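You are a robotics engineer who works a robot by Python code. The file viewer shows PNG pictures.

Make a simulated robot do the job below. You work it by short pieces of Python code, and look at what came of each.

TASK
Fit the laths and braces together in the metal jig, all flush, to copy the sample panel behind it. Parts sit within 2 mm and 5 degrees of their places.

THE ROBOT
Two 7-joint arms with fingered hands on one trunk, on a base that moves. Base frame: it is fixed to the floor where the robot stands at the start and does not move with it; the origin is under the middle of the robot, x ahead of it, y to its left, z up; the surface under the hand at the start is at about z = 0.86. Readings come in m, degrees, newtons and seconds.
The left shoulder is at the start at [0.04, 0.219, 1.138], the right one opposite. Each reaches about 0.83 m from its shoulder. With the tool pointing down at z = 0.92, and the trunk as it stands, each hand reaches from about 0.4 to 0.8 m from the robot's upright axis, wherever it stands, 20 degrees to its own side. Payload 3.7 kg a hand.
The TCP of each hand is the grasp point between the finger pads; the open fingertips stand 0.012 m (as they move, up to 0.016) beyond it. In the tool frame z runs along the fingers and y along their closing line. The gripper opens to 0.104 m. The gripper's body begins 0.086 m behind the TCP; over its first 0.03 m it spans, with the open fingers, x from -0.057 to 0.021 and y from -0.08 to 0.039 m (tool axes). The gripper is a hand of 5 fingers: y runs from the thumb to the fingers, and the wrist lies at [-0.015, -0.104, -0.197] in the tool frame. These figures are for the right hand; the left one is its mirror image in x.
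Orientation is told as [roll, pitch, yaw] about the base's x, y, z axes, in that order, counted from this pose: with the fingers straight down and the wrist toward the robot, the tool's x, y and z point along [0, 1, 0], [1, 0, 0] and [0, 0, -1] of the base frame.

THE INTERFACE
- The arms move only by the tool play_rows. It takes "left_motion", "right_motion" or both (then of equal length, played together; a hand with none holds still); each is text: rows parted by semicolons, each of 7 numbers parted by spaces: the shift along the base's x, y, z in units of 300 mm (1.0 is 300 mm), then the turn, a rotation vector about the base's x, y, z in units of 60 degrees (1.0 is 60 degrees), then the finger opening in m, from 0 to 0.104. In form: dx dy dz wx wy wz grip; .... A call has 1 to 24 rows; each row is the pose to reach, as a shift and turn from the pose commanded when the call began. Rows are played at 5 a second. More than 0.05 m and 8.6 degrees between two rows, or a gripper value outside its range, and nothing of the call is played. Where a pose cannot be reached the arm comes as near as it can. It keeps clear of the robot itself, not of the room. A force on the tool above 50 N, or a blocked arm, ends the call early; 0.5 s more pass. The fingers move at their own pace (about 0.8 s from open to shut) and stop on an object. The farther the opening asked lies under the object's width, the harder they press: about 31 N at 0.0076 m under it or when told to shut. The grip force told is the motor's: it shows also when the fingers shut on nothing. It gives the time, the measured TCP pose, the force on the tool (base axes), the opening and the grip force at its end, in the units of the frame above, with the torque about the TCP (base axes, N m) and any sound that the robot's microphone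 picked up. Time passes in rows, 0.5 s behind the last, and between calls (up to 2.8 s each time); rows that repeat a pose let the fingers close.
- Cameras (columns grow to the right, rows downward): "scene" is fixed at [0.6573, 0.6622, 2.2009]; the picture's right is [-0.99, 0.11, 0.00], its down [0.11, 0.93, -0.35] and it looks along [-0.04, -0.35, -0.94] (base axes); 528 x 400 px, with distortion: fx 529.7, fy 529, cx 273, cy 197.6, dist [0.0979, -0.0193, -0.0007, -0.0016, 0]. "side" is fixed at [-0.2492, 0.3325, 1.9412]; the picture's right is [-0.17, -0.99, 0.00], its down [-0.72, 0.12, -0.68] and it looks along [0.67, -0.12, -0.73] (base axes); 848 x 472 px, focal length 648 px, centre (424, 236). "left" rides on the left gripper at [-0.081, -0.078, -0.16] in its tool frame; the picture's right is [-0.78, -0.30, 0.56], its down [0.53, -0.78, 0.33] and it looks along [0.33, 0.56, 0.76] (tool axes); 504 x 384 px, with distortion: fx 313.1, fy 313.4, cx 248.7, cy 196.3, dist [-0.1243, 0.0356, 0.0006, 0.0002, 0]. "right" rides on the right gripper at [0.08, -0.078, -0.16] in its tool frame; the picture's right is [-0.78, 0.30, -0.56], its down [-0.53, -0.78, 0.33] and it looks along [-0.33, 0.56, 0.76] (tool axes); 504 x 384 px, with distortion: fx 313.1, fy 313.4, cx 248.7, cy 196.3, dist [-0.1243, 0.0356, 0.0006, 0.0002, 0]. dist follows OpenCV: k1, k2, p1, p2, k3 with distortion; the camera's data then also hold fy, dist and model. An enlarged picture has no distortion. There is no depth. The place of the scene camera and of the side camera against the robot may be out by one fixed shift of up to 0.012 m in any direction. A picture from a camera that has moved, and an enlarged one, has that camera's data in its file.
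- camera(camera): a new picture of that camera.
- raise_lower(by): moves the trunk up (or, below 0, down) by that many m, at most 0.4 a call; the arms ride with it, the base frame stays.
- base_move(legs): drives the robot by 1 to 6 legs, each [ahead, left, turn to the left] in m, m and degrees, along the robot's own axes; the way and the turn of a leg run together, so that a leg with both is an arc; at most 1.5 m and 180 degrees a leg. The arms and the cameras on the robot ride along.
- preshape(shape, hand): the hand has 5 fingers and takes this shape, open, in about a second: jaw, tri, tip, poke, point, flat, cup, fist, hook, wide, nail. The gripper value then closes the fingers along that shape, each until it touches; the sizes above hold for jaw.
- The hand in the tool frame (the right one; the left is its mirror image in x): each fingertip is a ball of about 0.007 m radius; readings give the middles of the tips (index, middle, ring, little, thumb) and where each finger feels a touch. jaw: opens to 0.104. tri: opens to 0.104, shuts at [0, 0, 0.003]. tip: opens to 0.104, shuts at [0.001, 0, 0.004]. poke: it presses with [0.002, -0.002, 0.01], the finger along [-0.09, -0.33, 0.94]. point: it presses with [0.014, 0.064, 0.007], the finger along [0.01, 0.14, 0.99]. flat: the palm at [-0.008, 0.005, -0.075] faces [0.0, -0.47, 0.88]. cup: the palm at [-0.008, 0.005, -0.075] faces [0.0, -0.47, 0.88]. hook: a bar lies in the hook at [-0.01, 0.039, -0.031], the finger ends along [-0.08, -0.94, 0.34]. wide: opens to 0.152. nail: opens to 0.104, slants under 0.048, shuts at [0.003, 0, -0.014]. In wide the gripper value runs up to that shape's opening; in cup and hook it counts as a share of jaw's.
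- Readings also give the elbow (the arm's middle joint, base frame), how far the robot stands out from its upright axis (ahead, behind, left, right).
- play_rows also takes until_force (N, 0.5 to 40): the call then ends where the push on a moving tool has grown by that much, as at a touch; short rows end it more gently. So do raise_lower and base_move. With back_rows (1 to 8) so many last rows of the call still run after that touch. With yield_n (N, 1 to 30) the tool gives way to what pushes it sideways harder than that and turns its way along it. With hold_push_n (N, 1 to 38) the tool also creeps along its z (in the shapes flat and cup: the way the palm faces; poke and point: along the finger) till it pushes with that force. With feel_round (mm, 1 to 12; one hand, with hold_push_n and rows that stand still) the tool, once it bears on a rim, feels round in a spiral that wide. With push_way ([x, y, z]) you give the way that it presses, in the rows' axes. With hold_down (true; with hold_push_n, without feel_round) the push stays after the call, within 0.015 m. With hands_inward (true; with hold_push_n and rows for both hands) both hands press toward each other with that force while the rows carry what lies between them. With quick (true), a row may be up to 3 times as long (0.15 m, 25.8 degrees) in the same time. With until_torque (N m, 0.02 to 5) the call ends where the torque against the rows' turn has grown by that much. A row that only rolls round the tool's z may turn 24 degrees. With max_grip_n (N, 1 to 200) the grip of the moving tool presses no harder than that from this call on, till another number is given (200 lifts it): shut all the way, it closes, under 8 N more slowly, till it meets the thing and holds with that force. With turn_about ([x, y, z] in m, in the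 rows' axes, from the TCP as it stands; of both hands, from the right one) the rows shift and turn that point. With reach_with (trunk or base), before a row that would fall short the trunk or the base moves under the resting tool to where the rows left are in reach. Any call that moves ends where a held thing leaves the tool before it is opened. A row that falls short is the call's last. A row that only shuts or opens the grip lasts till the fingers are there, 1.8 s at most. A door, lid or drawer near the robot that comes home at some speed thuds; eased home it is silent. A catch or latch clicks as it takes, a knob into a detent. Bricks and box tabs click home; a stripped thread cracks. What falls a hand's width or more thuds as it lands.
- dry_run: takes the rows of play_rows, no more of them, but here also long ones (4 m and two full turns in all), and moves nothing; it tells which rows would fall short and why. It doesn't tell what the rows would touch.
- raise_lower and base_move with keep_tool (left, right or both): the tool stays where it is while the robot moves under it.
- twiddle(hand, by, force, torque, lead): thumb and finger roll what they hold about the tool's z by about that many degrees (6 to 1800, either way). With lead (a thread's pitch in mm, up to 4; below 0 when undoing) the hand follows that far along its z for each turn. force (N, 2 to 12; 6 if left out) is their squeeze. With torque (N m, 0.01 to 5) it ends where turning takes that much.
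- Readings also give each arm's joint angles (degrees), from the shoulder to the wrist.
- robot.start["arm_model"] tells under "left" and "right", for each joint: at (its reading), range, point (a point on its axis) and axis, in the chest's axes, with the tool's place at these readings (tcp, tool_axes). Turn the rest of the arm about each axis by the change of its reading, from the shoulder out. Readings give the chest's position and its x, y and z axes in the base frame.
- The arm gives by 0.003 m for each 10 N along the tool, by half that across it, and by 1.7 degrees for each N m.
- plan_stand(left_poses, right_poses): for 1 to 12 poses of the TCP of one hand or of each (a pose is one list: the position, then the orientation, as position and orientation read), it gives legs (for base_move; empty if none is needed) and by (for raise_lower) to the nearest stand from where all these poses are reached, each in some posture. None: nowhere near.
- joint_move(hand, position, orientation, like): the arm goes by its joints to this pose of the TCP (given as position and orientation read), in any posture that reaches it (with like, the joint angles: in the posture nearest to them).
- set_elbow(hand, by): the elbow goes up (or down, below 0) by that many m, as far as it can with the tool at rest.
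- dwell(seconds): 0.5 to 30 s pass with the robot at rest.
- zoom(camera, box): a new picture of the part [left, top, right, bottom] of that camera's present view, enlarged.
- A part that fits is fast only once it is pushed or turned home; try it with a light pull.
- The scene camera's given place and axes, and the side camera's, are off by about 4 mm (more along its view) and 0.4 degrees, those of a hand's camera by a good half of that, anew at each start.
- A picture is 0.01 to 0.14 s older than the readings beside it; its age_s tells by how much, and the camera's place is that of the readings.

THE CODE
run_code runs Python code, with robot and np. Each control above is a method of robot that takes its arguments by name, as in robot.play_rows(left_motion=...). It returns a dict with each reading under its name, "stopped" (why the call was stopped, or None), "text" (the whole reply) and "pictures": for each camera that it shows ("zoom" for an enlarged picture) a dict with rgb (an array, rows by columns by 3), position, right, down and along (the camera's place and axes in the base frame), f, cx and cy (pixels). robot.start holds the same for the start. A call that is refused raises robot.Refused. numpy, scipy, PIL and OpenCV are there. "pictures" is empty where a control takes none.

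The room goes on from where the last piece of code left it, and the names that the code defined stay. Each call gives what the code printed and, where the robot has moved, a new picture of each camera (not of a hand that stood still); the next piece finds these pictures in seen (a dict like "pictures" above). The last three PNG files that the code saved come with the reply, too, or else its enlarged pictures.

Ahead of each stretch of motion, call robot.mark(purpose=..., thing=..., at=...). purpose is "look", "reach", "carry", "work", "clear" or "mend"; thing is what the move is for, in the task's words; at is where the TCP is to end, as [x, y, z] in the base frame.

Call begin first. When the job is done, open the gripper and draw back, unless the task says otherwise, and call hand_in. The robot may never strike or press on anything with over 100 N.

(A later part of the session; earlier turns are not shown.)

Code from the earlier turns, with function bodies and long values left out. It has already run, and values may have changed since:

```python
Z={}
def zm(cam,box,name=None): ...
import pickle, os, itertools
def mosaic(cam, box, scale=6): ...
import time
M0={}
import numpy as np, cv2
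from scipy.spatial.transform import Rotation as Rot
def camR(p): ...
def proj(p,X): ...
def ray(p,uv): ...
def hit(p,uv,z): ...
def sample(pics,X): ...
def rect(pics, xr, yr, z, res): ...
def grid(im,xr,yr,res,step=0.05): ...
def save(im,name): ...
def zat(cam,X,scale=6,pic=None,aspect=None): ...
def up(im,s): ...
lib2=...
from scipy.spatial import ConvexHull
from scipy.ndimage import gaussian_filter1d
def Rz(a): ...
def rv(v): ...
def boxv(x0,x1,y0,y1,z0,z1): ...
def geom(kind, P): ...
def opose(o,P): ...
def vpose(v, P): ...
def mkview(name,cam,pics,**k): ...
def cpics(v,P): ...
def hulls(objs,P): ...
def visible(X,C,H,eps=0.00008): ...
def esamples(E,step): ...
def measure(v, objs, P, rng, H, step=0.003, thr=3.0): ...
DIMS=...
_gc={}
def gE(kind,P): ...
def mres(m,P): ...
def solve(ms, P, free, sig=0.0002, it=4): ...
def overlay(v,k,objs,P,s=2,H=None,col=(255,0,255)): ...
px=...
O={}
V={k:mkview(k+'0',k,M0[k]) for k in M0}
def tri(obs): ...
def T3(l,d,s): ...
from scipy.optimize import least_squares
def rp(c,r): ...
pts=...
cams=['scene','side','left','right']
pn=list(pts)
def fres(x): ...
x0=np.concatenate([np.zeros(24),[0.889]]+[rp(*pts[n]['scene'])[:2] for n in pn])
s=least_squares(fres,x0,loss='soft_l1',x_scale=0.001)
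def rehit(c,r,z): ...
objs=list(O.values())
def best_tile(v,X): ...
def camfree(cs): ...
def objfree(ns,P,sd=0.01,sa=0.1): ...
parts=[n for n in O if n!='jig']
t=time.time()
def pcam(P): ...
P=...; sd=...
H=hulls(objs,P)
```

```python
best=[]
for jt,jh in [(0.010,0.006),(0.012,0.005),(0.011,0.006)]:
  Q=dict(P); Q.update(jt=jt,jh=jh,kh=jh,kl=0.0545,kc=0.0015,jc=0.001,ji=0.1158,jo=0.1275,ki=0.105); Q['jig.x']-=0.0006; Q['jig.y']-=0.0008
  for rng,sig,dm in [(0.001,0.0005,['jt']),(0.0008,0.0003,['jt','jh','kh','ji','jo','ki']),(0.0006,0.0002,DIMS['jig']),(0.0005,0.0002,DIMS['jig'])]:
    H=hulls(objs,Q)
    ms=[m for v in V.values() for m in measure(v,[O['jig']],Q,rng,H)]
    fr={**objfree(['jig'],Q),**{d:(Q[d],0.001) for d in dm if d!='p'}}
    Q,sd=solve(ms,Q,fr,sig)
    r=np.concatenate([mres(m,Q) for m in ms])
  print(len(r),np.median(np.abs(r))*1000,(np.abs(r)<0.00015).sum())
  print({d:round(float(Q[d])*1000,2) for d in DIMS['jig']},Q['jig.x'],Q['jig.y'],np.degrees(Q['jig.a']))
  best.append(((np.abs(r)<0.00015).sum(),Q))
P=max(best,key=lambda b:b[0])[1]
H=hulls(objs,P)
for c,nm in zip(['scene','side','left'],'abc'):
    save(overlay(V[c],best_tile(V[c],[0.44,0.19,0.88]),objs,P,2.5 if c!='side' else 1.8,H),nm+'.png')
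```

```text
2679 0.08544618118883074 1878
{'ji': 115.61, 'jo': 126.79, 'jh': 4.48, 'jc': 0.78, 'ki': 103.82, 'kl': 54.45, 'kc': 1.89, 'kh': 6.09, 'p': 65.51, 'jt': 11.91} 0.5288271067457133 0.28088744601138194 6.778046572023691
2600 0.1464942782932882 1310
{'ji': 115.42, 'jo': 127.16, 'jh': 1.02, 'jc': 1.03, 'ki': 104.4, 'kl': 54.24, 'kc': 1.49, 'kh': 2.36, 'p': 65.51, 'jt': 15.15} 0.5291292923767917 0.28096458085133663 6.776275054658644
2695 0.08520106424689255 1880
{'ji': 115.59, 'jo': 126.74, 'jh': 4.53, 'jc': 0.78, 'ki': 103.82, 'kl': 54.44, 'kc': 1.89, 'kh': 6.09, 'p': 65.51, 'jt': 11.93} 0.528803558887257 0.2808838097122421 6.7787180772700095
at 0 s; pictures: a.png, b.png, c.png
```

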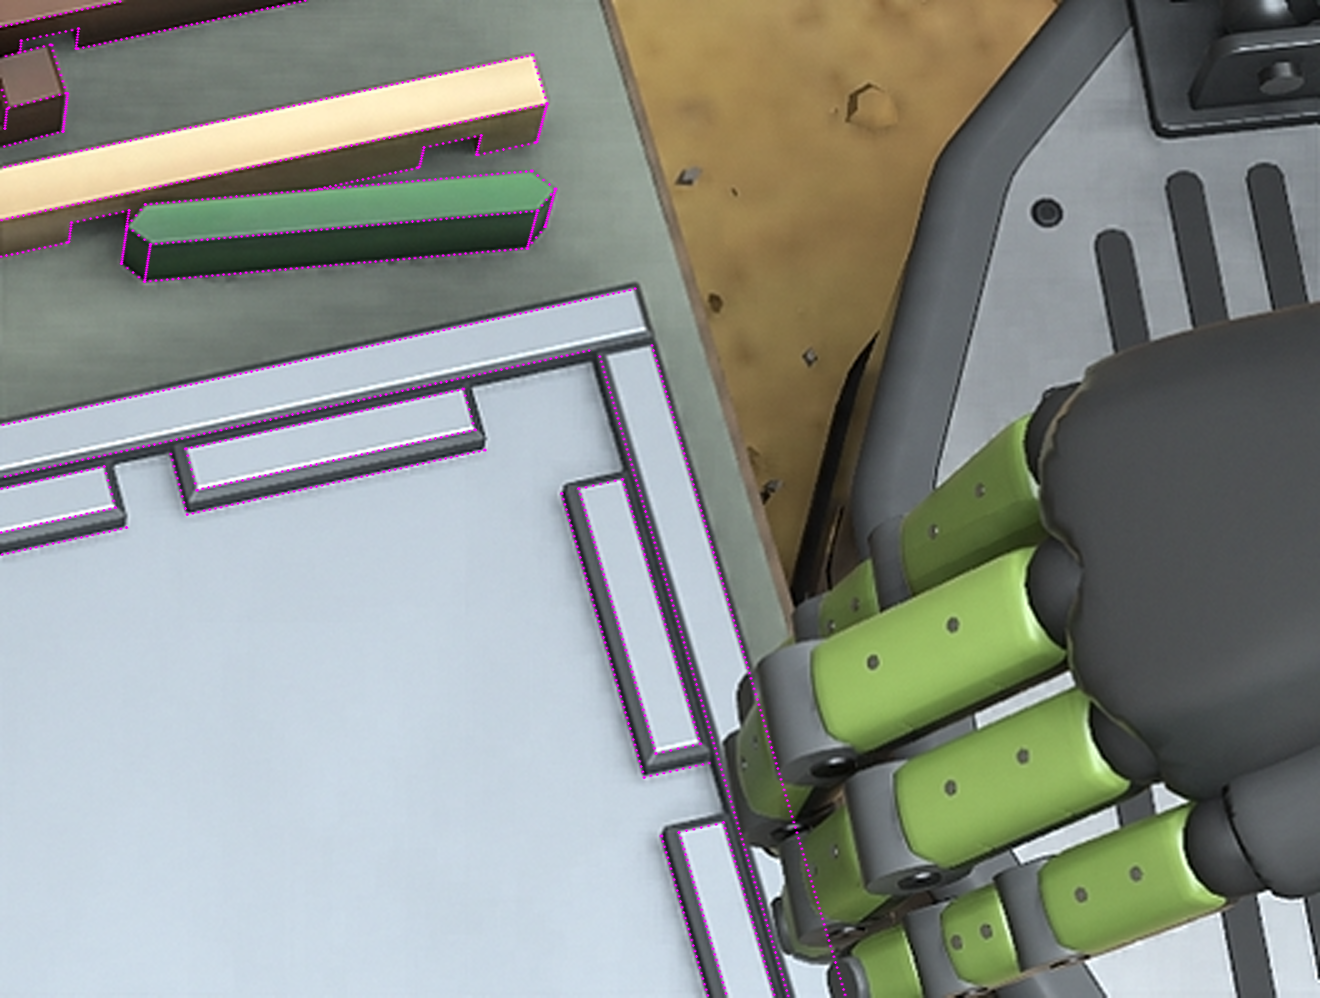

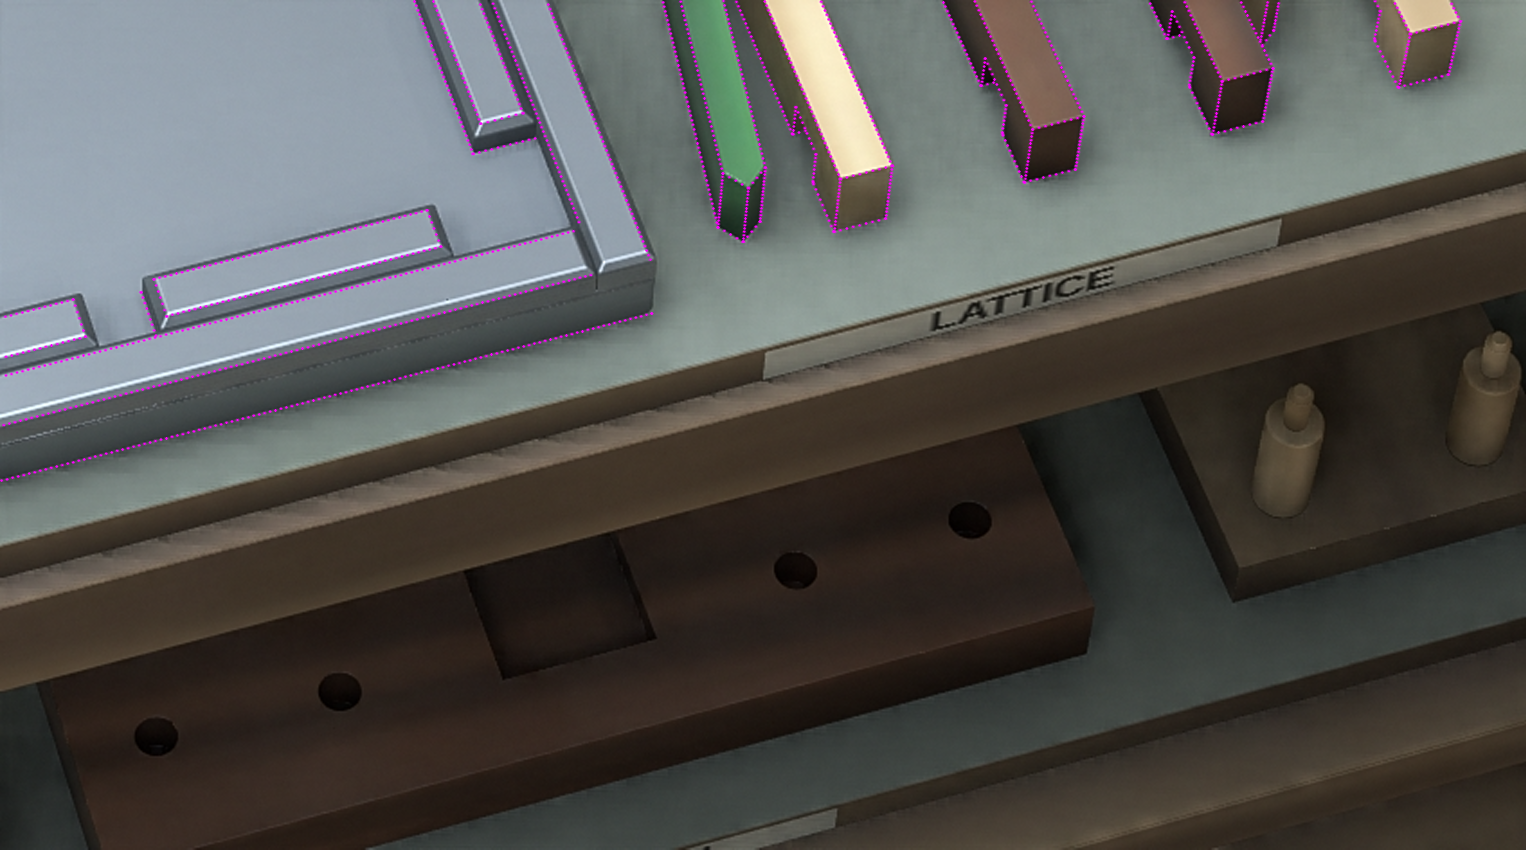

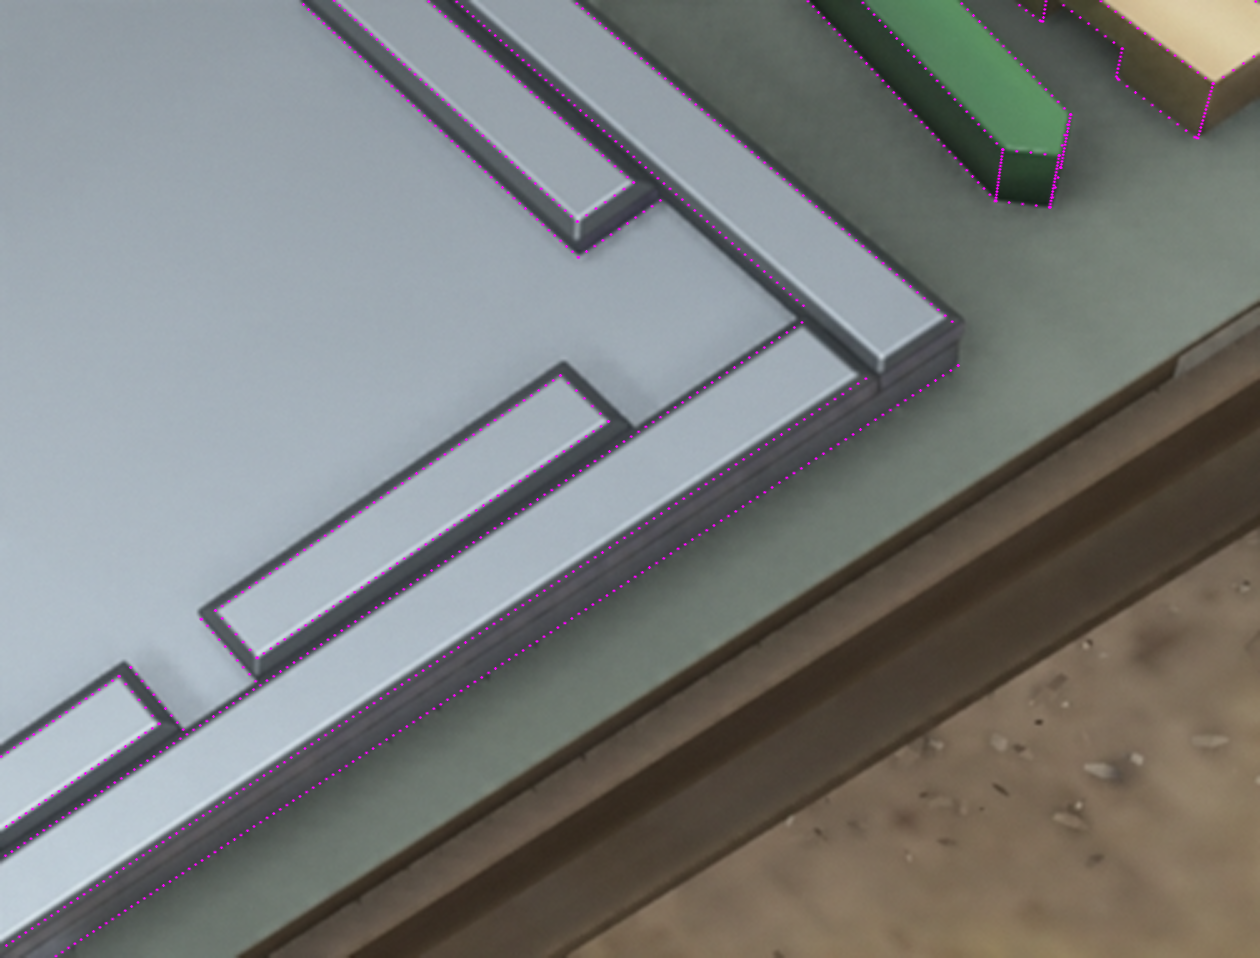

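```python
P.update(jh=0.0061,jc=0.0015,jo=0.1275)
for rng,sig in [(0.0005,0.0002),(0.0004,0.00015),(0.0004,0.00015)]:
    H=hulls(objs,P)
    ms=[m for v in V.values() for m in measure(v,objs,P,rng,H)]
    fr={**camfree(cams),**objfree(list(O),P),'z0':(P['z0'],0.02),**{d:(P[d],0.002) for d in DIMS['lu']+DIMS['bu']+DIMS['jig']}}
    P,sd=solve(ms,P,fr,sig)
    r=np.concatenate([mres(m,P) for m in ms]); print(len(r),np.median(np.abs(r))*1000)
print({d:round(float(P[d])*1000,2) for d in DIMS['lu']+DIMS['bu']+DIMS['jig']+['z0']})
pcam(P)
for n in O: print(n,np.round([P[n+'.x'],P[n+'.y']],4),round(np.degrees(P[n+'.a']),2))
pickle.dump(P,open('P0.pkl','wb'))
a=robot.zoom(camera='scene',box=[340,120,480,290])['pictures']['zoom']; save(up(a['rgb'],2),'a.png')
b=robot.zoom(camera='side',box=[270,330,680,472])['pictures']['zoom']; save(up(b['rgb'],1.5),'b.png')
c=robot.zoom(camera='scene',box=[270,0,370,70])['pictures']['zoom']; save(up(c['rgb'],2),'c.png')
```

```text
12996 0.06291625134118017
13058 0.06262695245935063
13056 0.062482715488282325
{'L': 229.1, 'w': 9.84, 'h': 17.16, 'p': 65.25, 'nw': 10.73, 'c': 0.35, 'nd': 8.97, 'bL': 76.8, 'bw': 7.74, 'bh': 17.12, 'bnw': 8.75, 'bnd': 8.93, 'bt': 3.74, 'ji': 115.21, 'jo': 126.34, 'jh': 5.86, 'jc': 1.41, 'ki': 103.33, 'kl': 54.36, 'kc': 1.96, 'kh': 5.87, 'jt': 11.97, 'z0': 878.71}
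scene [ 4.88 -2.25 14.94] [-0.117  0.014  0.227]
side [ 0.72 -0.48  3.93] [-0.002  0.001 -0.07 ]
left [ 0.77 -0.97  1.36] [ 0.035 -0.213  0.021]
right [-0.1  -0.26 -2.19] [-0.01  -0.043  0.089]
R1 [0.7741 0.3403] 112.71
R2 [0.8001 0.2389] 100.19
R3 [0.8087 0.0431] 101.3
R4 [ 0.7135 -0.0068] 142.71
G1 [0.6833 0.37  ] 103.8
G2 [0.69   0.1867] 113.22
G3 [ 0.7976 -0.0187] 15.89
G4 [0.4681 0.1199] -0.83
W1 [0.6178 0.0704] 9.92
W2 [0.4927 0.018 ] 0.18
W3 [ 0.5971 -0.0207] 18.27
W4 [ 0.4762 -0.1942] 70.8
LL1 [0.7613 0.1636] 100.64
LL2 [ 0.5343 -0.1276] 96.82
LD1 [0.7214 0.2717] 96.25
LD2 [0.6275 0.1062] 9.32
UL1 [0.543  0.1125] 6.77
UD1 [0.5475 0.0762] 6.79
UD2 [0.5518 0.0398] 6.76
UL2 [0.556  0.0036] 6.78
jig [0.5281 0.28  ] 6.78
at 0 s; pictures: a.png, b.png, c.png
```

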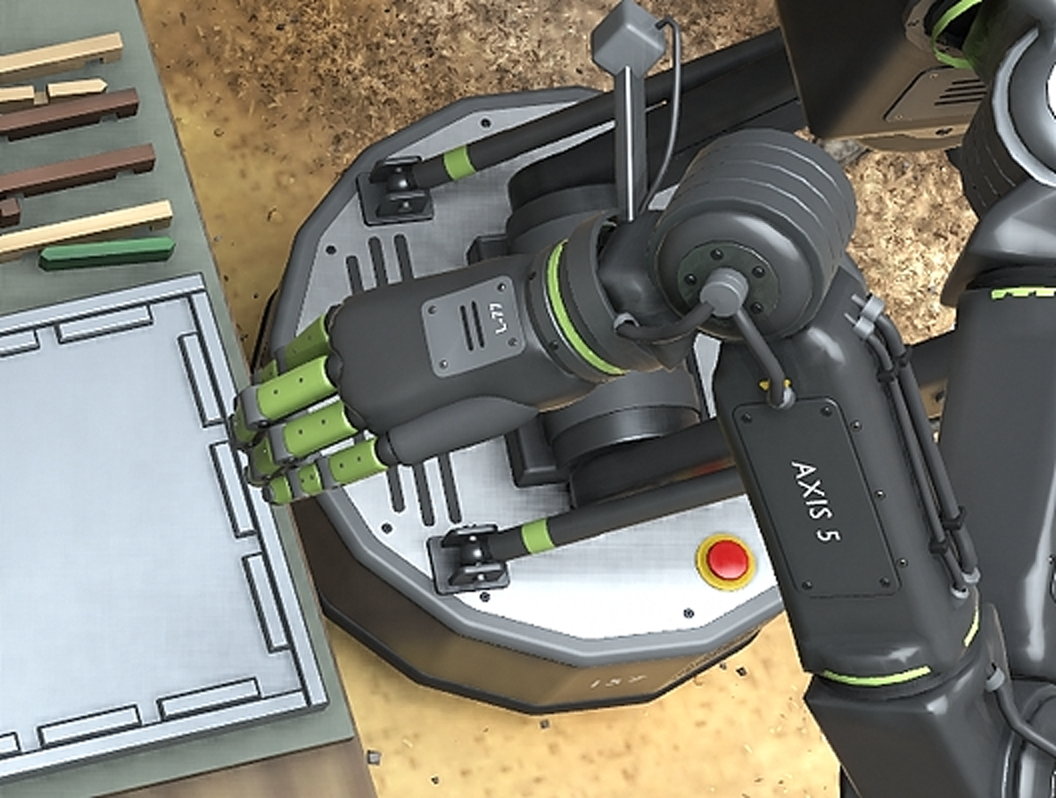

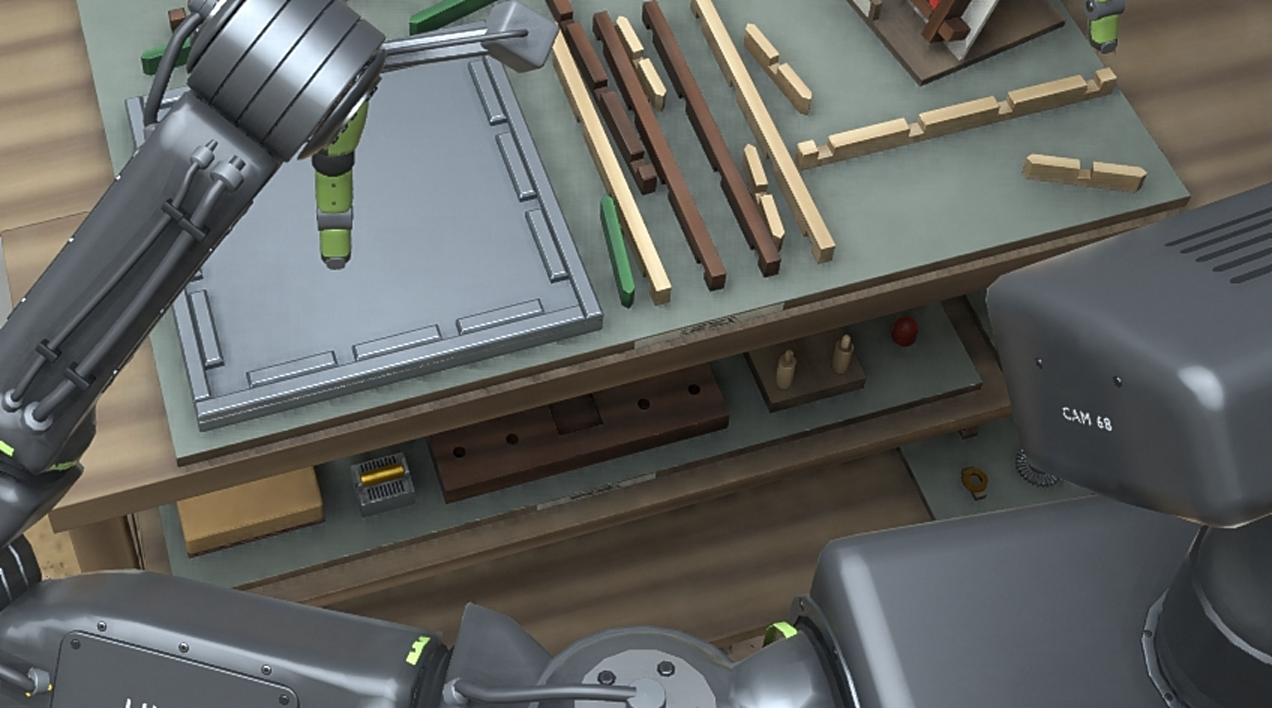

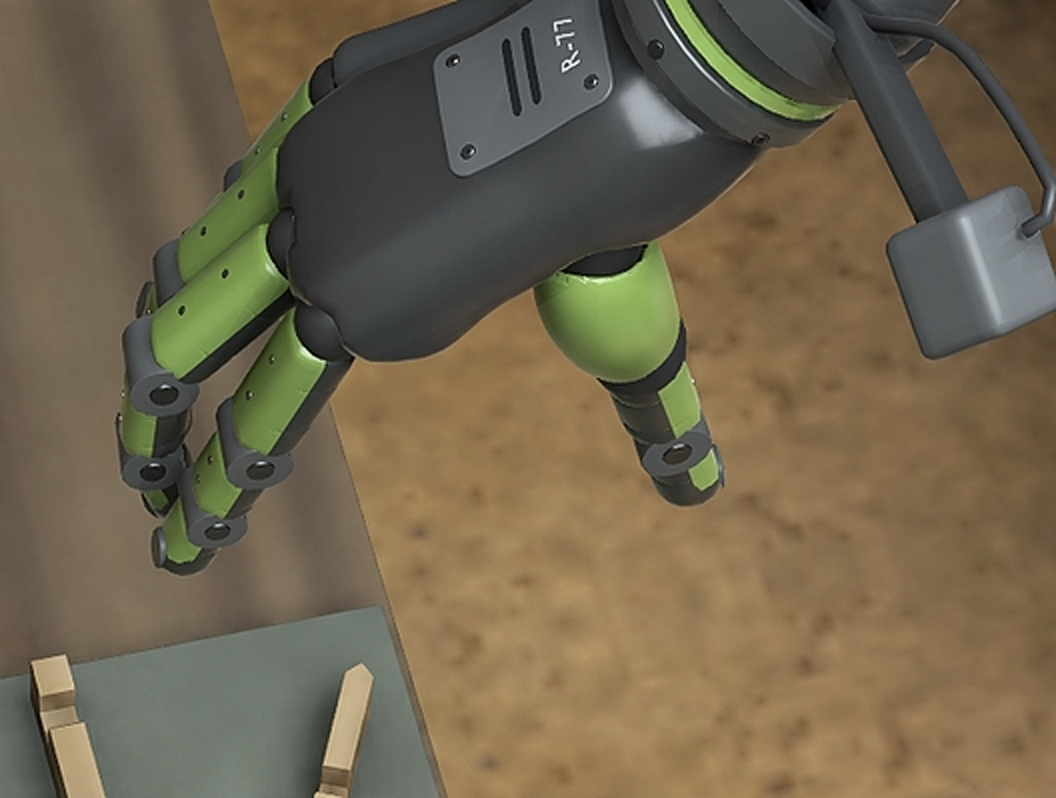

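```python
for uv in [(540,712),(440,692),(325,612),(262,330),(275,295),(650,700),(745,648)]:
    X=hit(a,np.array(uv)/2,0.04); print(uv,np.round(X,3),round(np.hypot(*X[:2]),3))
for z in (0.2,0.25,0.3):
  print(z,[(np.round(hit(a,np.array(uv)/2,z)[:2],3)) for uv in [(590,665),(470,642),(362,565),(270,400),(283,285),(345,170),(465,100),(590,88)]])
ca,sa=np.cos(P['jig.a']),np.sin(P['jig.a'])
def uvf(X): return np.array([X[0]*ca+X[1]*sa,-X[0]*sa+X[1]*ca])
X=hit(b,np.array([52,512])/1.5,0.866); print('table corner',X,uvf(X)); u0=uvf(X)[0]
for nm,uv in [('shelf1',(600,530)),('shelf2',(790,640))]:
    d=ray(b,np.array(uv)/1.5); C=b['position']
    for du in (0,0.03): 
        t=(u0+du-uvf(C)[0])/uvf(d)[0]; print(nm,du,np.round(C+t*d,3))
lib3='''
AM=robot.start['arm_model']
R0T=np.array([[0,1,0],[1,0,0],[0,0,-1.]]).T
def oriR(o): return Rot.from_euler('xyz',o,degrees=True).as_matrix()@R0T
def Rori(R): return Rot.from_matrix(R@R0T.T).as_euler('xyz',degrees=True)
def fk(hand,q,jac=False):
    m=AM[hand]; R=np.eye(3); t=np.zeros(3); ax=[];pt=[]
    for i in range(7):
        a=np.array(m['axis'][i]);a=a/np.linalg.norm(a);p=np.array(m['point'][i])
        ax.append(R@a);pt.append(R@p+t)
        Ri=cv2.Rodrigues(a*np.radians(q[i]-m['at'][i]))[0]; t=t+R@(p-Ri@p); R=R@Ri
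    X=R@np.array(m['tcp'])+t; Rt=R@np.array(m['tool_axes']).T
    if jac:
        ax=np.array(ax);pt=np.array(pt)
        return X,Rt,np.vstack([np.cross(ax,X-pt).T,ax.T]),pt
    return X,Rt
def ik(hand,X,R,q0,it=60,mg=4):
    q=np.array(q0,float); rg=np.array(AM[hand]['range']); lo,hi=rg[:,0]+mg,rg[:,1]-mg
    for _ in range(it):
        x,r,J,pt=fk(hand,q,True); e=np.concatenate([X-x,0.2*cv2.Rodrigues(R@r.T)[0].ravel()]); J=J.copy();J[3:]*=0.2
        if np.linalg.norm(e)<2e-4: break
        fr=np.ones(7)
        for k in range(3):
            Jf=J*fr; dq=np.degrees(Jf.T@np.linalg.solve(Jf@Jf.T+1e-4*np.eye(6),e))
            bad=((q>=hi)&(dq>0))|((q<=lo)&(dq<0))
            if not bad.any(): break
            fr[bad]=0
        dq*=min(1,15/max(np.abs(dq).max(),1e-9)); q=np.clip(q+dq,lo,hi)
    return q,np.linalg.norm(e),pt
'''
open('lib3.py','w').write(lib3); exec(lib3)
print(robot.plan_stand(left_poses=[[0.81,0.043,0.893,0,0,11],[0.8,0.239,0.893,0,0,10],[0.774,0.34,0.893,0,0,22],[0.8,-0.019,0.893,0,0,-74],[0.455,0.337,0.905,0,0,52],[0.47,0.2,0.905,0,0,-38]]))
```

```text
(540, 712) [0.035 0.253 0.04 ] 0.256
(440, 692) [0.119 0.226 0.04 ] 0.256
(325, 612) [0.208 0.143 0.04 ] 0.252
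(262, 330) [ 0.219 -0.13   0.04 ] 0.255
(275, 295) [ 0.201 -0.163  0.04 ] 0.259
(650, 700) [-0.063  0.254  0.04 ] 0.261
(745, 648) [-0.157  0.217  0.04 ] 0.268
0.2 [array([0.033, 0.25 ]), array([0.127, 0.22 ]), array([0.203, 0.145]), array([ 0.255, -0.007]), array([ 0.227, -0.11 ]), array([ 0.154, -0.212]), array([ 0.036, -0.268]), array([-0.077, -0.267])]
0.25 [array([0.048, 0.26 ]), array([0.14 , 0.231]), array([0.215, 0.158]), array([0.265, 0.01 ]), array([ 0.237, -0.091]), array([ 0.167, -0.19 ]), array([ 0.051, -0.244]), array([-0.059, -0.244])]
0.3 [array([0.064, 0.27 ]), array([0.153, 0.242]), array([0.226, 0.171]), array([0.275, 0.026]), array([ 0.248, -0.072]), array([ 0.179, -0.168]), array([ 0.067, -0.221]), array([-0.041, -0.22 ])]
table corner [0.35621349 0.48141549 0.866     ] [0.41054953 0.4360023 ]
shelf1 0 [0.397 0.135 0.654]
shelf1 0.03 [0.429 0.126 0.592]
shelf2 0 [ 0.418 -0.04   0.37 ]
shelf2 0.03 [ 0.451 -0.058  0.294]
{'stopped': None, 'text': 'legs: [[0.15, -0.075, 0.0], [0.0, 0.0, -30.0]]\nby: -0.2', 'legs': [[0.15, -0.075, 0.0], [0.0, 0.0, -30.0]], 'by': -0.2, 'pictures': {}}
at 0 s; pictures: scene, side
```

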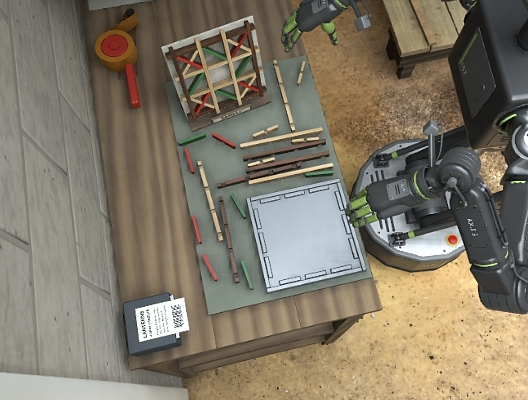

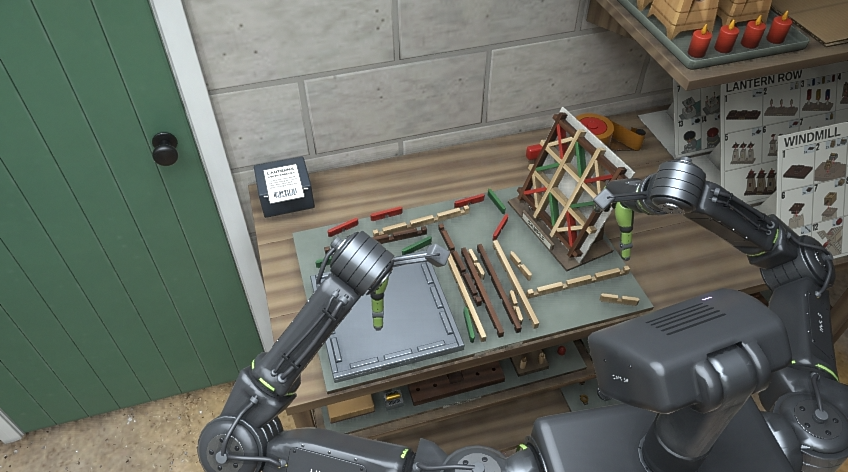

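```python
def jig2w(x,y,P=None):
    P=P or globals()['P']; a=P['jig.a']; return np.array([P['jig.x']+x*np.cos(a)-y*np.sin(a),P['jig.y']+x*np.sin(a)+y*np.cos(a)])
p_=P['p']; ja=np.degrees(P['jig.a'])
poses={}
for n in parts:
    ps=(np.degrees(P[n+'.a'])-90+100)%180-100
    poses[n]=(P[n+'.x'],P[n+'.y'],0.892,ps)
poses['LD2']=(0.70,0.118,0.892,poses['LD2'][3])
for i,k in enumerate([-1.5,1.5]):
    poses['lo%d'%i]=(*jig2w(k*p_,0),0.905,ja); poses['up%d'%i]=(*jig2w(0,k*p_),0.905,ja-90)
for i in(-1,1):
    for j in(-1,1):
        for s in(-45,45): poses['c%d%d%d'%(i,j,s)]=(*jig2w(i*p_,j*p_),0.905,ja+s)
rgL=np.array(AM['left']['range'])
def ikbest(hand,X,R,q0):
    q,e,pt=ik(hand,X,R,q0,40,1)
    if e>1e-3: return -e*1000,q
    rg=np.array(AM[hand]['range'],float)
    for _ in range(12):
        x,r,J,pt=fk(hand,q,True); n=np.linalg.svd(J)[2][-1]
        g=np.exp(-(q-rg[:,0])/10)-np.exp(-(rg[:,1]-q)/10)
        s=g@n
        if abs(s)<1e-3: break
        q2,e,pt=ik(hand,X,R,q+n*np.sign(s)*min(8,abs(s)*60),10,1)
        if e>1e-3: break
        q=q2
    return min((q-rg[:,0]).min(),(rg[:,1]-q).min()),q
def evalstand(bx,by,hd,dz,names=None,hand='left'):
    out={}
    for n in (names or poses):
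        x,y,z,ps=poses[n]; X=Rz(-np.radians(hd))@np.array([x-bx,y-by,z-1.138-dz]); R=oriR([0,0,ps-hd])
        out[n]=ikbest(hand,X,R,[50,40,-50,80,50,-60,50])
    return out
key=['R1','R3','R4','G3','G4','W4','LL2','lo0','up0','up1','c-1145','c-1-145','c-11-45','c-1-1-45','c1145']
res=[];t=time.time()
for hd in(-30,-20,-10,0):
  for by in(-0.12,-0.06,0.0):
    for u in(0.06,0.10):
      for dz in(0,0.06):
        bx=(u-by*sa)/ca; o=evalstand(bx,by,hd,dz,key); w=sorted((round(v[0]),k) for k,v in o.items())[:3]
        res.append((w[0][0],round(bx,3),by,hd,dz,w))
for r in sorted(res,reverse=True)[:16]: print(r)
print(time.time()-t)
```

```text
(2, np.float64(0.075), -0.12, -20, 0.06, [(2, 'c-1-145'), (7, 'lo0'), (13, 'c-1145')])
(-2, np.float64(0.115), -0.12, -10, 0.06, [(-2, 'c-1-145'), (4, 'lo0'), (10, 'c-1145')])
(-6, np.float64(0.068), -0.06, -20, 0.06, [(-6, 'lo0'), (-5, 'G3'), (2, 'c-1-145')])
(-8, np.float64(0.075), -0.12, -20, 0, [(-8, 'c-1-145'), (4, 'lo0'), (10, 'c-1145')])
(-11, np.float64(0.075), -0.12, -30, 0.06, [(-11, 'c-1-145'), (8, 'lo0'), (11, 'W4')])
(-14, np.float64(0.115), -0.12, -10, 0, [(-14, 'c-1-145'), (-2, 'lo0'), (7, 'c-1145')])
(-17, np.float64(0.108), -0.06, -10, 0.06, [(-17, 'lo0'), (-1, 'G3'), (1, 'c-1-145')])
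(-18, np.float64(0.115), -0.12, 0, 0, [(-18, 'G3'), (4, 'c-1-145'), (4, 'lo0')])
(-18, np.float64(0.068), -0.06, -30, 0.06, [(-18, 'c-1-145'), (-9, 'lo0'), (4, 'c-1145')])
(-19, np.float64(0.068), -0.06, -20, 0, [(-19, 'lo0'), (-9, 'c-1-145'), (3, 'c-1145')])
(-21, np.float64(0.075), -0.12, -10, 0, [(-21, 'G3'), (5, 'c-1-145'), (6, 'lo0')])
(-23, np.float64(0.115), -0.12, -20, 0.06, [(-23, 'c-1-145'), (3, 'lo0'), (8, 'c-1145')])
(-24, np.float64(0.108), -0.06, -20, 0.06, [(-24, 'c-1-145'), (-24, 'lo0'), (-2, 'c-1145')])
(-24, np.float64(0.075), -0.12, -30, 0, [(-24, 'c-1-145'), (-6, 'lo0'), (5, 'c-1145')])
(-25, np.float64(0.115), -0.12, 0, 0.06, [(-25, 'G3'), (7, 'c-1-145'), (7, 'lo0')])
(-27, np.float64(0.075), -0.12, -10, 0.06, [(-27, 'G3'), (8, 'c-1-145'), (9, 'lo0')])
17.825770139694214
at 0 s; pictures: none, as the robot has not moved
```

```python
np.set_printoptions(suppress=True,linewidth=200,precision=4)
for st in [(0,0,0,0),(0.07,0.0,0,0.06),(0.07,0.08,7,0.06),(0.07,0.0,0,-0.06)]:
    print(st)
    oL=evalstand(*st); 
    pr={}
    for n in poses:
        x,y,z,ps=poses[n]; ps2=ps+180 if ps<-60 else ps; pr[n]=(x,y,z,ps2)
    sv=poses; poses=pr; oR=evalstand(*st,hand='right'); poses=sv
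    for n in poses: print('  %-10s'%n,round(poses[n][3]),'L',round(oL[n][0]),np.round(oL[n][1]).astype(int),' R',round(oR[n][0]),np.round(oR[n][1]).astype(int))
```

```text
-7  -55    4   88  -76 -101]
  G4         -91 L 36 [ 52  48 -61 108  90 -67 -43]  R 34 [ 63  11 -77  91  73 -62 -16]
  W1         -80 L 47 [ 63  26 -63  71  88 -68 -46]  R 23 [ 72   0 -70  41  97 -72 -67]
  W2         -90 L 44 [ 58  32 -68 100  83 -66 -32]  R 47 [ 60  26 -70  97  81 -65 -28]
  W3         -72 L 42 [ 64  19 -68  77  76 -61 -22]  R 36 [ 69  14 -69  56  99 -79 -74]
  W4         -19 L 14 [ 66  -9 -88  87  30 -85  76]  R 13 [ 56  51 -77 131  28 -96  93]
  LL1        11 L 40 [ 67  17 -63  54  35 -65  47]  R -67 [ 76 -22 -73   6  42 -44  36]
  LL2        7 L 17 [ 71  -6 -90  83  34 -93  95]  R 26 [ 52  42 -66 118  31 -81  61]
  LD1        6 L 52 [ 61  36 -58  70  42 -63  37]  R -94 [ 72 -22 -83  30  35 -49  64]
  LD2        -81 L 28 [ 72  13 -59  30  93 -75 -74]  R -56 [ 74 -14 -60  18  88 -70 -77]
  UL1        -83 L 48 [ 56  40 -61  92  89 -67 -42]  R 28 [ 67   5 -74  68  88 -65 -43]
  UD1        -83 L 49 [ 58  35 -64  91  87 -66 -39]  R 34 [ 66  11 -72  72  88 -67 -45]
  UD2        -83 L 49 [ 60  30 -66  88  84 -66 -35]  R 39 [ 65  16 -70  75  89 -68 -47]
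  UL2        -83 L 48 [ 61  25 -68  85  83 -65 -33]  R 43 [ 64  20 -68  77  91 -70 -50]
  lo0        7 L 3 [ 32  75 -53 141  31 -76  74]  R -49 [ 60 -22 -85  77  23 -99  87]
  up0        -83 L 44 [ 55  49 -57  93  96 -71 -50]  R 17 [ 72  -6 -79  56  92 -62 -42]
  lo1        7 L 45 [ 52  52 -56  98  42 -70  48]  R -84 [ 72 -22 -86  42  36 -65  72]
  up1        -83 L 34 [ 48  65 -48  78 110 -81 -79]  R -93 [ 77 -22 -94  42  96 -39 -30]
  c-1-1-45   -38 L 18 [ 41  68 -54 126  59 -55  18]  R -50 [  75  -22  -95   69   51 -108  132]
  c-1-145    52 L 18 [  97   38 -119  126   57  -96  144]  R 18 [ 66  -5 -83  88  43 -68  41]
  c-11-45    -38 L 26 [ 31  89 -50 118  89 -37 -14]  R -180 [  65  -22  -83   66   37 -111  135]
  c-1145     52 L 13 [  54   69  -72  131   36 -100  110]  R -60 [ 62 -22 -79  63  36 -66  39]
  c1-1-45    -38 L 48 [ 53  52 -56  96  70 -58  -2]  R -69 [ 78 -22 -92  48  45 -90 115]
  c1-145     52 L 18 [ 79  37 -93  98  46 -97 113]  R 8 [ 75 -15 -84  49  64 -51  15]
  c11-45     -38 L 56 [ 46  64 -48  88  88 -56 -25]  R -147 [ 76 -22 -91  54  41 -79 121]
  c1145      52 L 21 [ 59  55 -67 102  36 -94  93]  R -73 [ 72 -22 -88  43  58 -43  25]
(0.07, 0.08, 7, 0.06)
  R1         23 L 27 [ 73   7 -63  29  36 -57  42]  R -131 [ 75 -22 -74   3  45 -40  28]
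  R2         10 L -16 [ 78 -11 -66   4  47 -45  26]  R -57 [ 76 -22 -70   3  42 -43  34]
  R3         11 L -109 [ 76 -22 -70   3  32 -48  50]  R 26 [ 73   5 -63  28  48 -51  20]
  R4         53 L -67 [ 78 -22 -94  31  47 -79 108]  R 53 [ 63  30 -59  64  75 -59 -23]
  G1         14 L 47 [ 61  31 -61  74  37 -68  46]  R -48 [ 78 -22 -97  28  53 -49  61]
  G2         23 L 30 [ 67   7 -71  64  28 -80  71]  R 28 [ 68   5 -71  61  40 -63  40]
  G3         -74 L -126 [ 70 -16 -60  18  79 -54 -56]  R -82 [ 76  12 -53  18  89 -84 -98]
  G4         -91 L 44 [ 59  28 -70 100  85 -67 -35]  R 36 [ 56  33 -69 108  74 -63 -16]
  W1         -80 L 28 [ 69   5 -70  55  88 -64 -47]  R 41 [ 65  24 -64  64  95 -74 -62]
  W2         -90 L 34 [ 64  11 -76  86  81 -64 -30]  R 36 [ 52  47 -62 108  86 -64 -34]
  W3         -72 L 20 [ 70  -3 -77  58  80 -56 -25]  R 34 [ 63  36 -63  71 102 -81 -74]
  W4         -19 L -73 [ 56 -22 -80  71  19 -83  66]  R 8 [ 30  76 -53 136  29 -82  88]
  LL1        11 L 15 [ 74  -8 -72  28  39 -57  46]  R 18 [ 74  -5 -71  31  42 -55  38]
  LL2        7 L -44 [ 72 -22 -93  64  37 -86  94]  R 19 [ 39  65 -55 125  36 -70  59]
  LD1        6 L 40 [ 66  17 -64  61  38 -64  42]  R -12 [ 78 -22 -90  17  53 -52  53]
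  LD2        -81 L -16 [ 74  -6 -60  20  90 -69 -72]  R -13 [ 79  -6 -57   3  93 -78 -91]
  UL1        -83 L 43 [ 63  20 -69  83  85 -66 -38]  R 48 [ 61  27 -67  87  87 -67 -41]
  UD1        -83 L 38 [ 64  15 -71  79  84 -65 -35]  R 46 [ 60  32 -65  88  89 -69 -44]
  UD2        -83 L 32 [ 66   9 -73  74  83 -63 -34]  R 45 [ 58  37 -63  89  92 -70 -48]
  UL2        -83 L 27 [ 67   4 -75  69  83 -61 -33]  R 43 [ 57  41 -61  89  94 -72 -53]
  lo0        7 L 8 [ 53  49 -73 136  28 -92  79]  R 15 [ 79  -8 -99  97  43 -95 108]
  up0        -83 L 45 [ 62  30 -65  87  90 -70 -43]  R 40 [ 65  17 -70  80  85 -66 -36]
  lo1        7 L 39 [ 60  33 -64  93  36 -76  54]  R 10 [ 74 -13 -84  53  37 -74  71]
  up1        -83 L 37 [ 56  51 -56  83 103 -78 -67]  R 5 [ 76 -18 -84  40  96 -56 -39]
  c-1-1-45   -38 L 22 [ 51  44 -64 122  50 -67  26]  R 10 [  94  -13 -112   86   74  -98  145]
  c-1-145    52 L 22 [  99   13 -118  114   67  -93  148]  R 36 [ 60  17 -76 108  39 -74  41]
  c-11-45    -38 L 23 [ 43  66 -54 121  68 -54   5]  R -62 [  68  -22  -84   65   39 -114  130]
  c-1145     52 L 18 [  92   42 -114  126   50  -96  133]  R 17 [ 67  -6 -84  86  40 -70  48]
  c1-1-45    -38 L 53 [ 60  33 -64  91  61 -62   6]  R 9 [ 79 -14 -94  53  49 -98 113]
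  c1-145     52 L 19 [ 83  15 -99  85  52 -96 117]  R 33 [ 66  10 -72  78  52 -62  20]
  c11-45     -38 L 54 [ 55  48 -57  90  75 -60 -13]  R -65 [ 78 -22 -92  46  46 -91 118]
  c1145      52 L 19 [ 73  36 -84  96  40 -96 103]  R 10 [ 74 -13 -84  51  58 -53  23]
(0.07, 0.0, 0, -0.06)
  R1         23 L 42 [ 78  30 -57  49  42 -73  37]  R -144 [ 84 -22 -82  28  50 -40  45]
  R2         10 L 38 [ 81  18 -59  40  46 -68  29]  R -95 [ 85 -22 -80  23  50 -45  47]
  R3         11 L -11 [ 90 -16 -61   3  40 -59  35]  R -31 [ 89 -20 -62   3  51 -53  14]
  R4         53 L 2 [ 89 -21 -79  18  42 -93  89]  R 33 [ 80  10 -63  51  76 -67 -17]
  G1         14 L 39 [ 69  51 -54  81  51 -76  37]  R -155 [ 84 -22 -82  37  44 -55  65]
  G2         23 L 26 [ 79  31 -71  83  44 -89  69]  R -3 [ 91 -22 -90  28  72 -58  32]
  G3         -74 L -67 [ 88 -11 -53   3  84 -69 -66]  R -90 [ 88  -6 -54   7  90 -79 -95]
  G4         -91 L 32 [ 66  49 -57 112 101 -77 -33]  R 34 [ 76  11 -72  95  83 -70  -9]
  W1         -80 L 38 [ 75  28 -62  75  94 -77 -38]  R 25 [ 83   2 -69  47 102 -79 -58]
  W2         -90 L 40 [ 72  32 -64 103  92 -75 -23]  R 41 [ 73  26 -66 100  90 -74 -20]
  W3         -72 L 42 [ 75  19 -65  81  82 -71 -16]  R 30 [ 81  16 -70  61 108 -85 -65]
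  W4         -19 L 13 [ 92 -10 -90  91  55 -85  83]  R 8 [ 98  53 -97 136  57 -94 101]
  LL1        11 L 38 [ 78  19 -63  59  42 -77  45]  R -34 [ 90 -22 -90  20  67 -52  39]
  LL2        7 L 17 [ 98  -6 -96  87  62 -90 101]  R 22 [ 77  44 -72 122  52 -87  66]
  LD1        6 L 39 [ 73  38 -58  74  49 -76  36]  R -87 [ 86 -22 -81  32  46 -58  61]
  LD2        -81 L 32 [ 82  16 -60  38  96 -83 -63]  R -46 [ 85 -14 -57  18  89 -79 -71]
  UL1        -83 L 38 [ 70  41 -59  96  97 -77 -34]  R 29 [ 79   6 -71  72  95 -73 -35]
  UD1        -83 L 39 [ 71  36 -61  95  94 -76 -30]  R 34 [ 78  11 -69  76  95 -75 -37]
  UD2        -83 L 40 [ 72  31 -63  92  92 -75 -27]  R 39 [ 77  16 -68  79  97 -76 -39]
  UL2        -83 L 41 [ 74  25 -64  89  90 -74 -25]  R 37 [ 76  21 -66  81  98 -78 -41]
  lo0        7 L -5 [ 52  75 -42 143  60 -91  67]  R -49 [ 90 -22 -85  80  54 -98  98]
  up0        -83 L 34 [ 70  50 -57  95 103 -81 -42]  R 17 [ 85  -6 -76  60  99 -69 -35]
  lo1        7 L 33 [ 69  54 -57 101  54 -82  46]  R -73 [ 86 -22 -79  47  44 -72  70]
  up1        -83 L 24 [ 68  69 -55  81 115 -91 -70]  R -80 [ 92 -22 -93  46 108 -43 -27]
  c-1-1-45   -38 L 15 [ 57  68 -47 129  77 -71  19]  R -35 [  89  -22  -84   75   58 -114  126]
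  c-1-145    52 L 15 [ 123   38 -122  129   79  -93  137]  R 18 [ 85  -5 -81  91  60 -72  45]
  c-11-45    -38 L 23 [ 44  93 -41 121 101 -55 -12]  R -132 [  87  -22  -80   73   56 -101  132]
  c-1145     52 L 10 [ 108   71 -105  134   61 -102  110]  R -55 [ 99 -22 -96  66  74 -56  52]
  c1-1-45    -38 L 43 [ 67  53 -53  99  77 -72   1]  R -73 [  89  -22  -82   50   50 -100  111]
  c1-145     52 L 23 [ 109   36 -112  100   70  -92  115]  R 10 [ 89 -13 -82  53  74 -60  17]
  c11-45     -38 L 43 [ 61  66 -46  91  90 -72 -19]  R -171 [ 87 -22 -80  53  47 -92 121]
  c1145      52 L 18 [ 93  58 -89 104  55 -97  95]  R -87 [ 94 -22 -97  43  81 -45  30]
at 0 s; pictures: none, as the robot has not moved
```

```python
poses={k:v for k,v in poses.items() if k in parts}
poses['lo0']=(*jig2w(-1.5*p_,0.0),0.905,ja); poses['lo0b']=(*jig2w(-1.5*p_,0.07),0.905,ja);poses['lo1']=(*jig2w(-.5*p_,0.0),0.905,ja)
poses['up0']=(*jig2w(0,-1.5*p_),0.905,ja-90);poses['up3']=(*jig2w(0,1.5*p_),0.905,ja-90)
for nm,(i,j) in dict(nr=(-1,-1),nl=(-1,1),nm=(-1,0),fl=(1,1),fr=(1,-1)).items():
    for s in(-135,-45,45): poses['%s%d'%(nm,s)]=(*jig2w(i*p_,j*p_),0.905,ja+s)
ks=[k for k in poses if k not in('UL1','UD1','UD2','UL2','W1','W2','G1','G2','G4','W3')]
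sts=[(0,0,0,0),(0,0,0,0.06),(0.05,-0.1,-20,0.06),(0.07,-0.14,-20,0.06),(0.09,-0.14,-15,0.06),(0.06,-0.14,-25,0.06),(0.09,-0.18,-15,0.06),(0.07,-0.18,-22,0.06),(0.11,-0.16,-10,0.06),(0.07,-0.14,-20,0.0),(0.10,-0.1,-20,0.0)]
T=[evalstand(*s,ks) for s in sts]
for i,s in enumerate(sts): print(i,s)
for k in ks: print('%-8s'%k,' '.join('%4d'%round(t[k][0]) for t in T),np.round(T[3][k][1]).astype(int))
```

```text
0 (0, 0, 0, 0)
1 (0, 0, 0, 0.06)
2 (0.05, -0.1, -20, 0.06)
3 (0.07, -0.14, -20, 0.06)
4 (0.09, -0.14, -15, 0.06)
5 (0.06, -0.14, -25, 0.06)
6 (0.09, -0.18, -15, 0.06)
7 (0.07, -0.18, -22, 0.06)
8 (0.11, -0.16, -10, 0.06)
9 (0.07, -0.14, -20, 0.0)
10 (0.1, -0.1, -20, 0.0)
R1        -27  -35   49   49   52   49   42   40   50   53   54 [ 47  67 -42  51  58 -52  27]
R2        -42  -50   51   54   57   55   50   49   56   54   51 [ 51  61 -45  56  56 -53  23]
R3        -63  -72   49   49   47   49   50   51   47   42   37 [ 59  45 -54  66  38 -66  50]
R4        -70  -72   16   17   17   17   17   17   17   18   20 [ 71  42 -80  81  42 -98 110]
G3       -132 -142  -19   -2   11   17   -2    7   15   21   41 [ 76  26 -48   8  90 -74 -82]
W4         13   13   22   16   17   13   11    9   15   12   15 [ 59  37 -81 128  27 -94  85]
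LL1       -11  -17   52   55   53   58   56   60   53   48   43 [ 46  64 -47  78  47 -60  45]
LL2        15   14   18   17   17   17   16   14   17   17   18 [ 69  43 -90 124  34 -98 106]
LD1        41   35   65   67   65   59   69   62   64   63   51 [ 33  80 -44  77  67 -45  29]
LD2       -41  -49   38   37   37   39   34   35   36   33   38 [ 52  60 -45  57 105 -78 -75]
lo0        14   17    7   11    9   12   16   15   11    8  -12 [ 38 128 -93 133   4 -21 106]
lo0b       17   19   17   16   19   12   19   15   22    7    3 [  44  131 -100  121   12   -7   94]
lo1        28   31   18   20   19   21   25   23   20   18    7 [ 32 120 -80 124  25 -21  91]
up0        36   40   36   27   34   24   29   23   41   29   31 [ 30  98 -56  95 137 -55 -87]
up3        25   29   18   17   19   21   24   12   28   23   26 [  53   96  -84   56  147  -82 -117]
nr-135     22   24   32   33   30   27   29   28   24   29   30 [  17   98  -44   95  131  -79 -121]
nr-45      30   33   20   22   20   21   27   20   22   20    9 [  1 125 -64 122  60  17  29]
nr45       22   20    6    4    3    4    6    7    4    1  -29 [ 16 106 -52 140  39 -78 131]
nl-135     16   19   27   26   25   25   19   20   17   20   26 [  23  101  -59   74  136  -89 -144]
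nl-45      38   40   26   22   27   23   28   20   32   19   13 [  79  125 -105   99  130  -44  -68]
nl45       16   18   14   17   15   17   21   22   16   14    3 [ 26 122 -77 127  33 -47 125]
nm-135     19   22   31   29   29   26   26   27   22   25   28 [  20  101  -52   86  135  -83 -133]
nm-45      33   35   28   24   29   20   28   21   32   19   15 [  69  123 -101  112  126  -32  -57]
nm45       19   17    8    9    8    9   12   14    9    6  -17 [ 22 116 -66 135  36 -61 129]
fl-135    -36  -39    4   -4    4   -5  -18  -20   -3   -1    5 [  75   60  -99    8  123 -114 -161]
fl-45      47   53   26   24   24   29   20   24   26   30   34 [ 69 101 -95  74 140 -47 -70]
fl45       21   25   40   41   39   36   45   37   40   37   27 [ 18 106 -52 103  53 -52 101]
fr-135    -27  -31   15   14   15   13   12   11   15   10   13 [  68   71  -78   54  119 -101 -126]
fr-45      49   56   47   40   46   35   38   31   47   42   33 [ 34 101 -62  96 124 -29 -42]
fr45       19   19   24   31   27   30   33   33   26   26   18 [ 26  87 -43 113  44 -83 105]
at 0 s; pictures: none, as the robot has not moved
```

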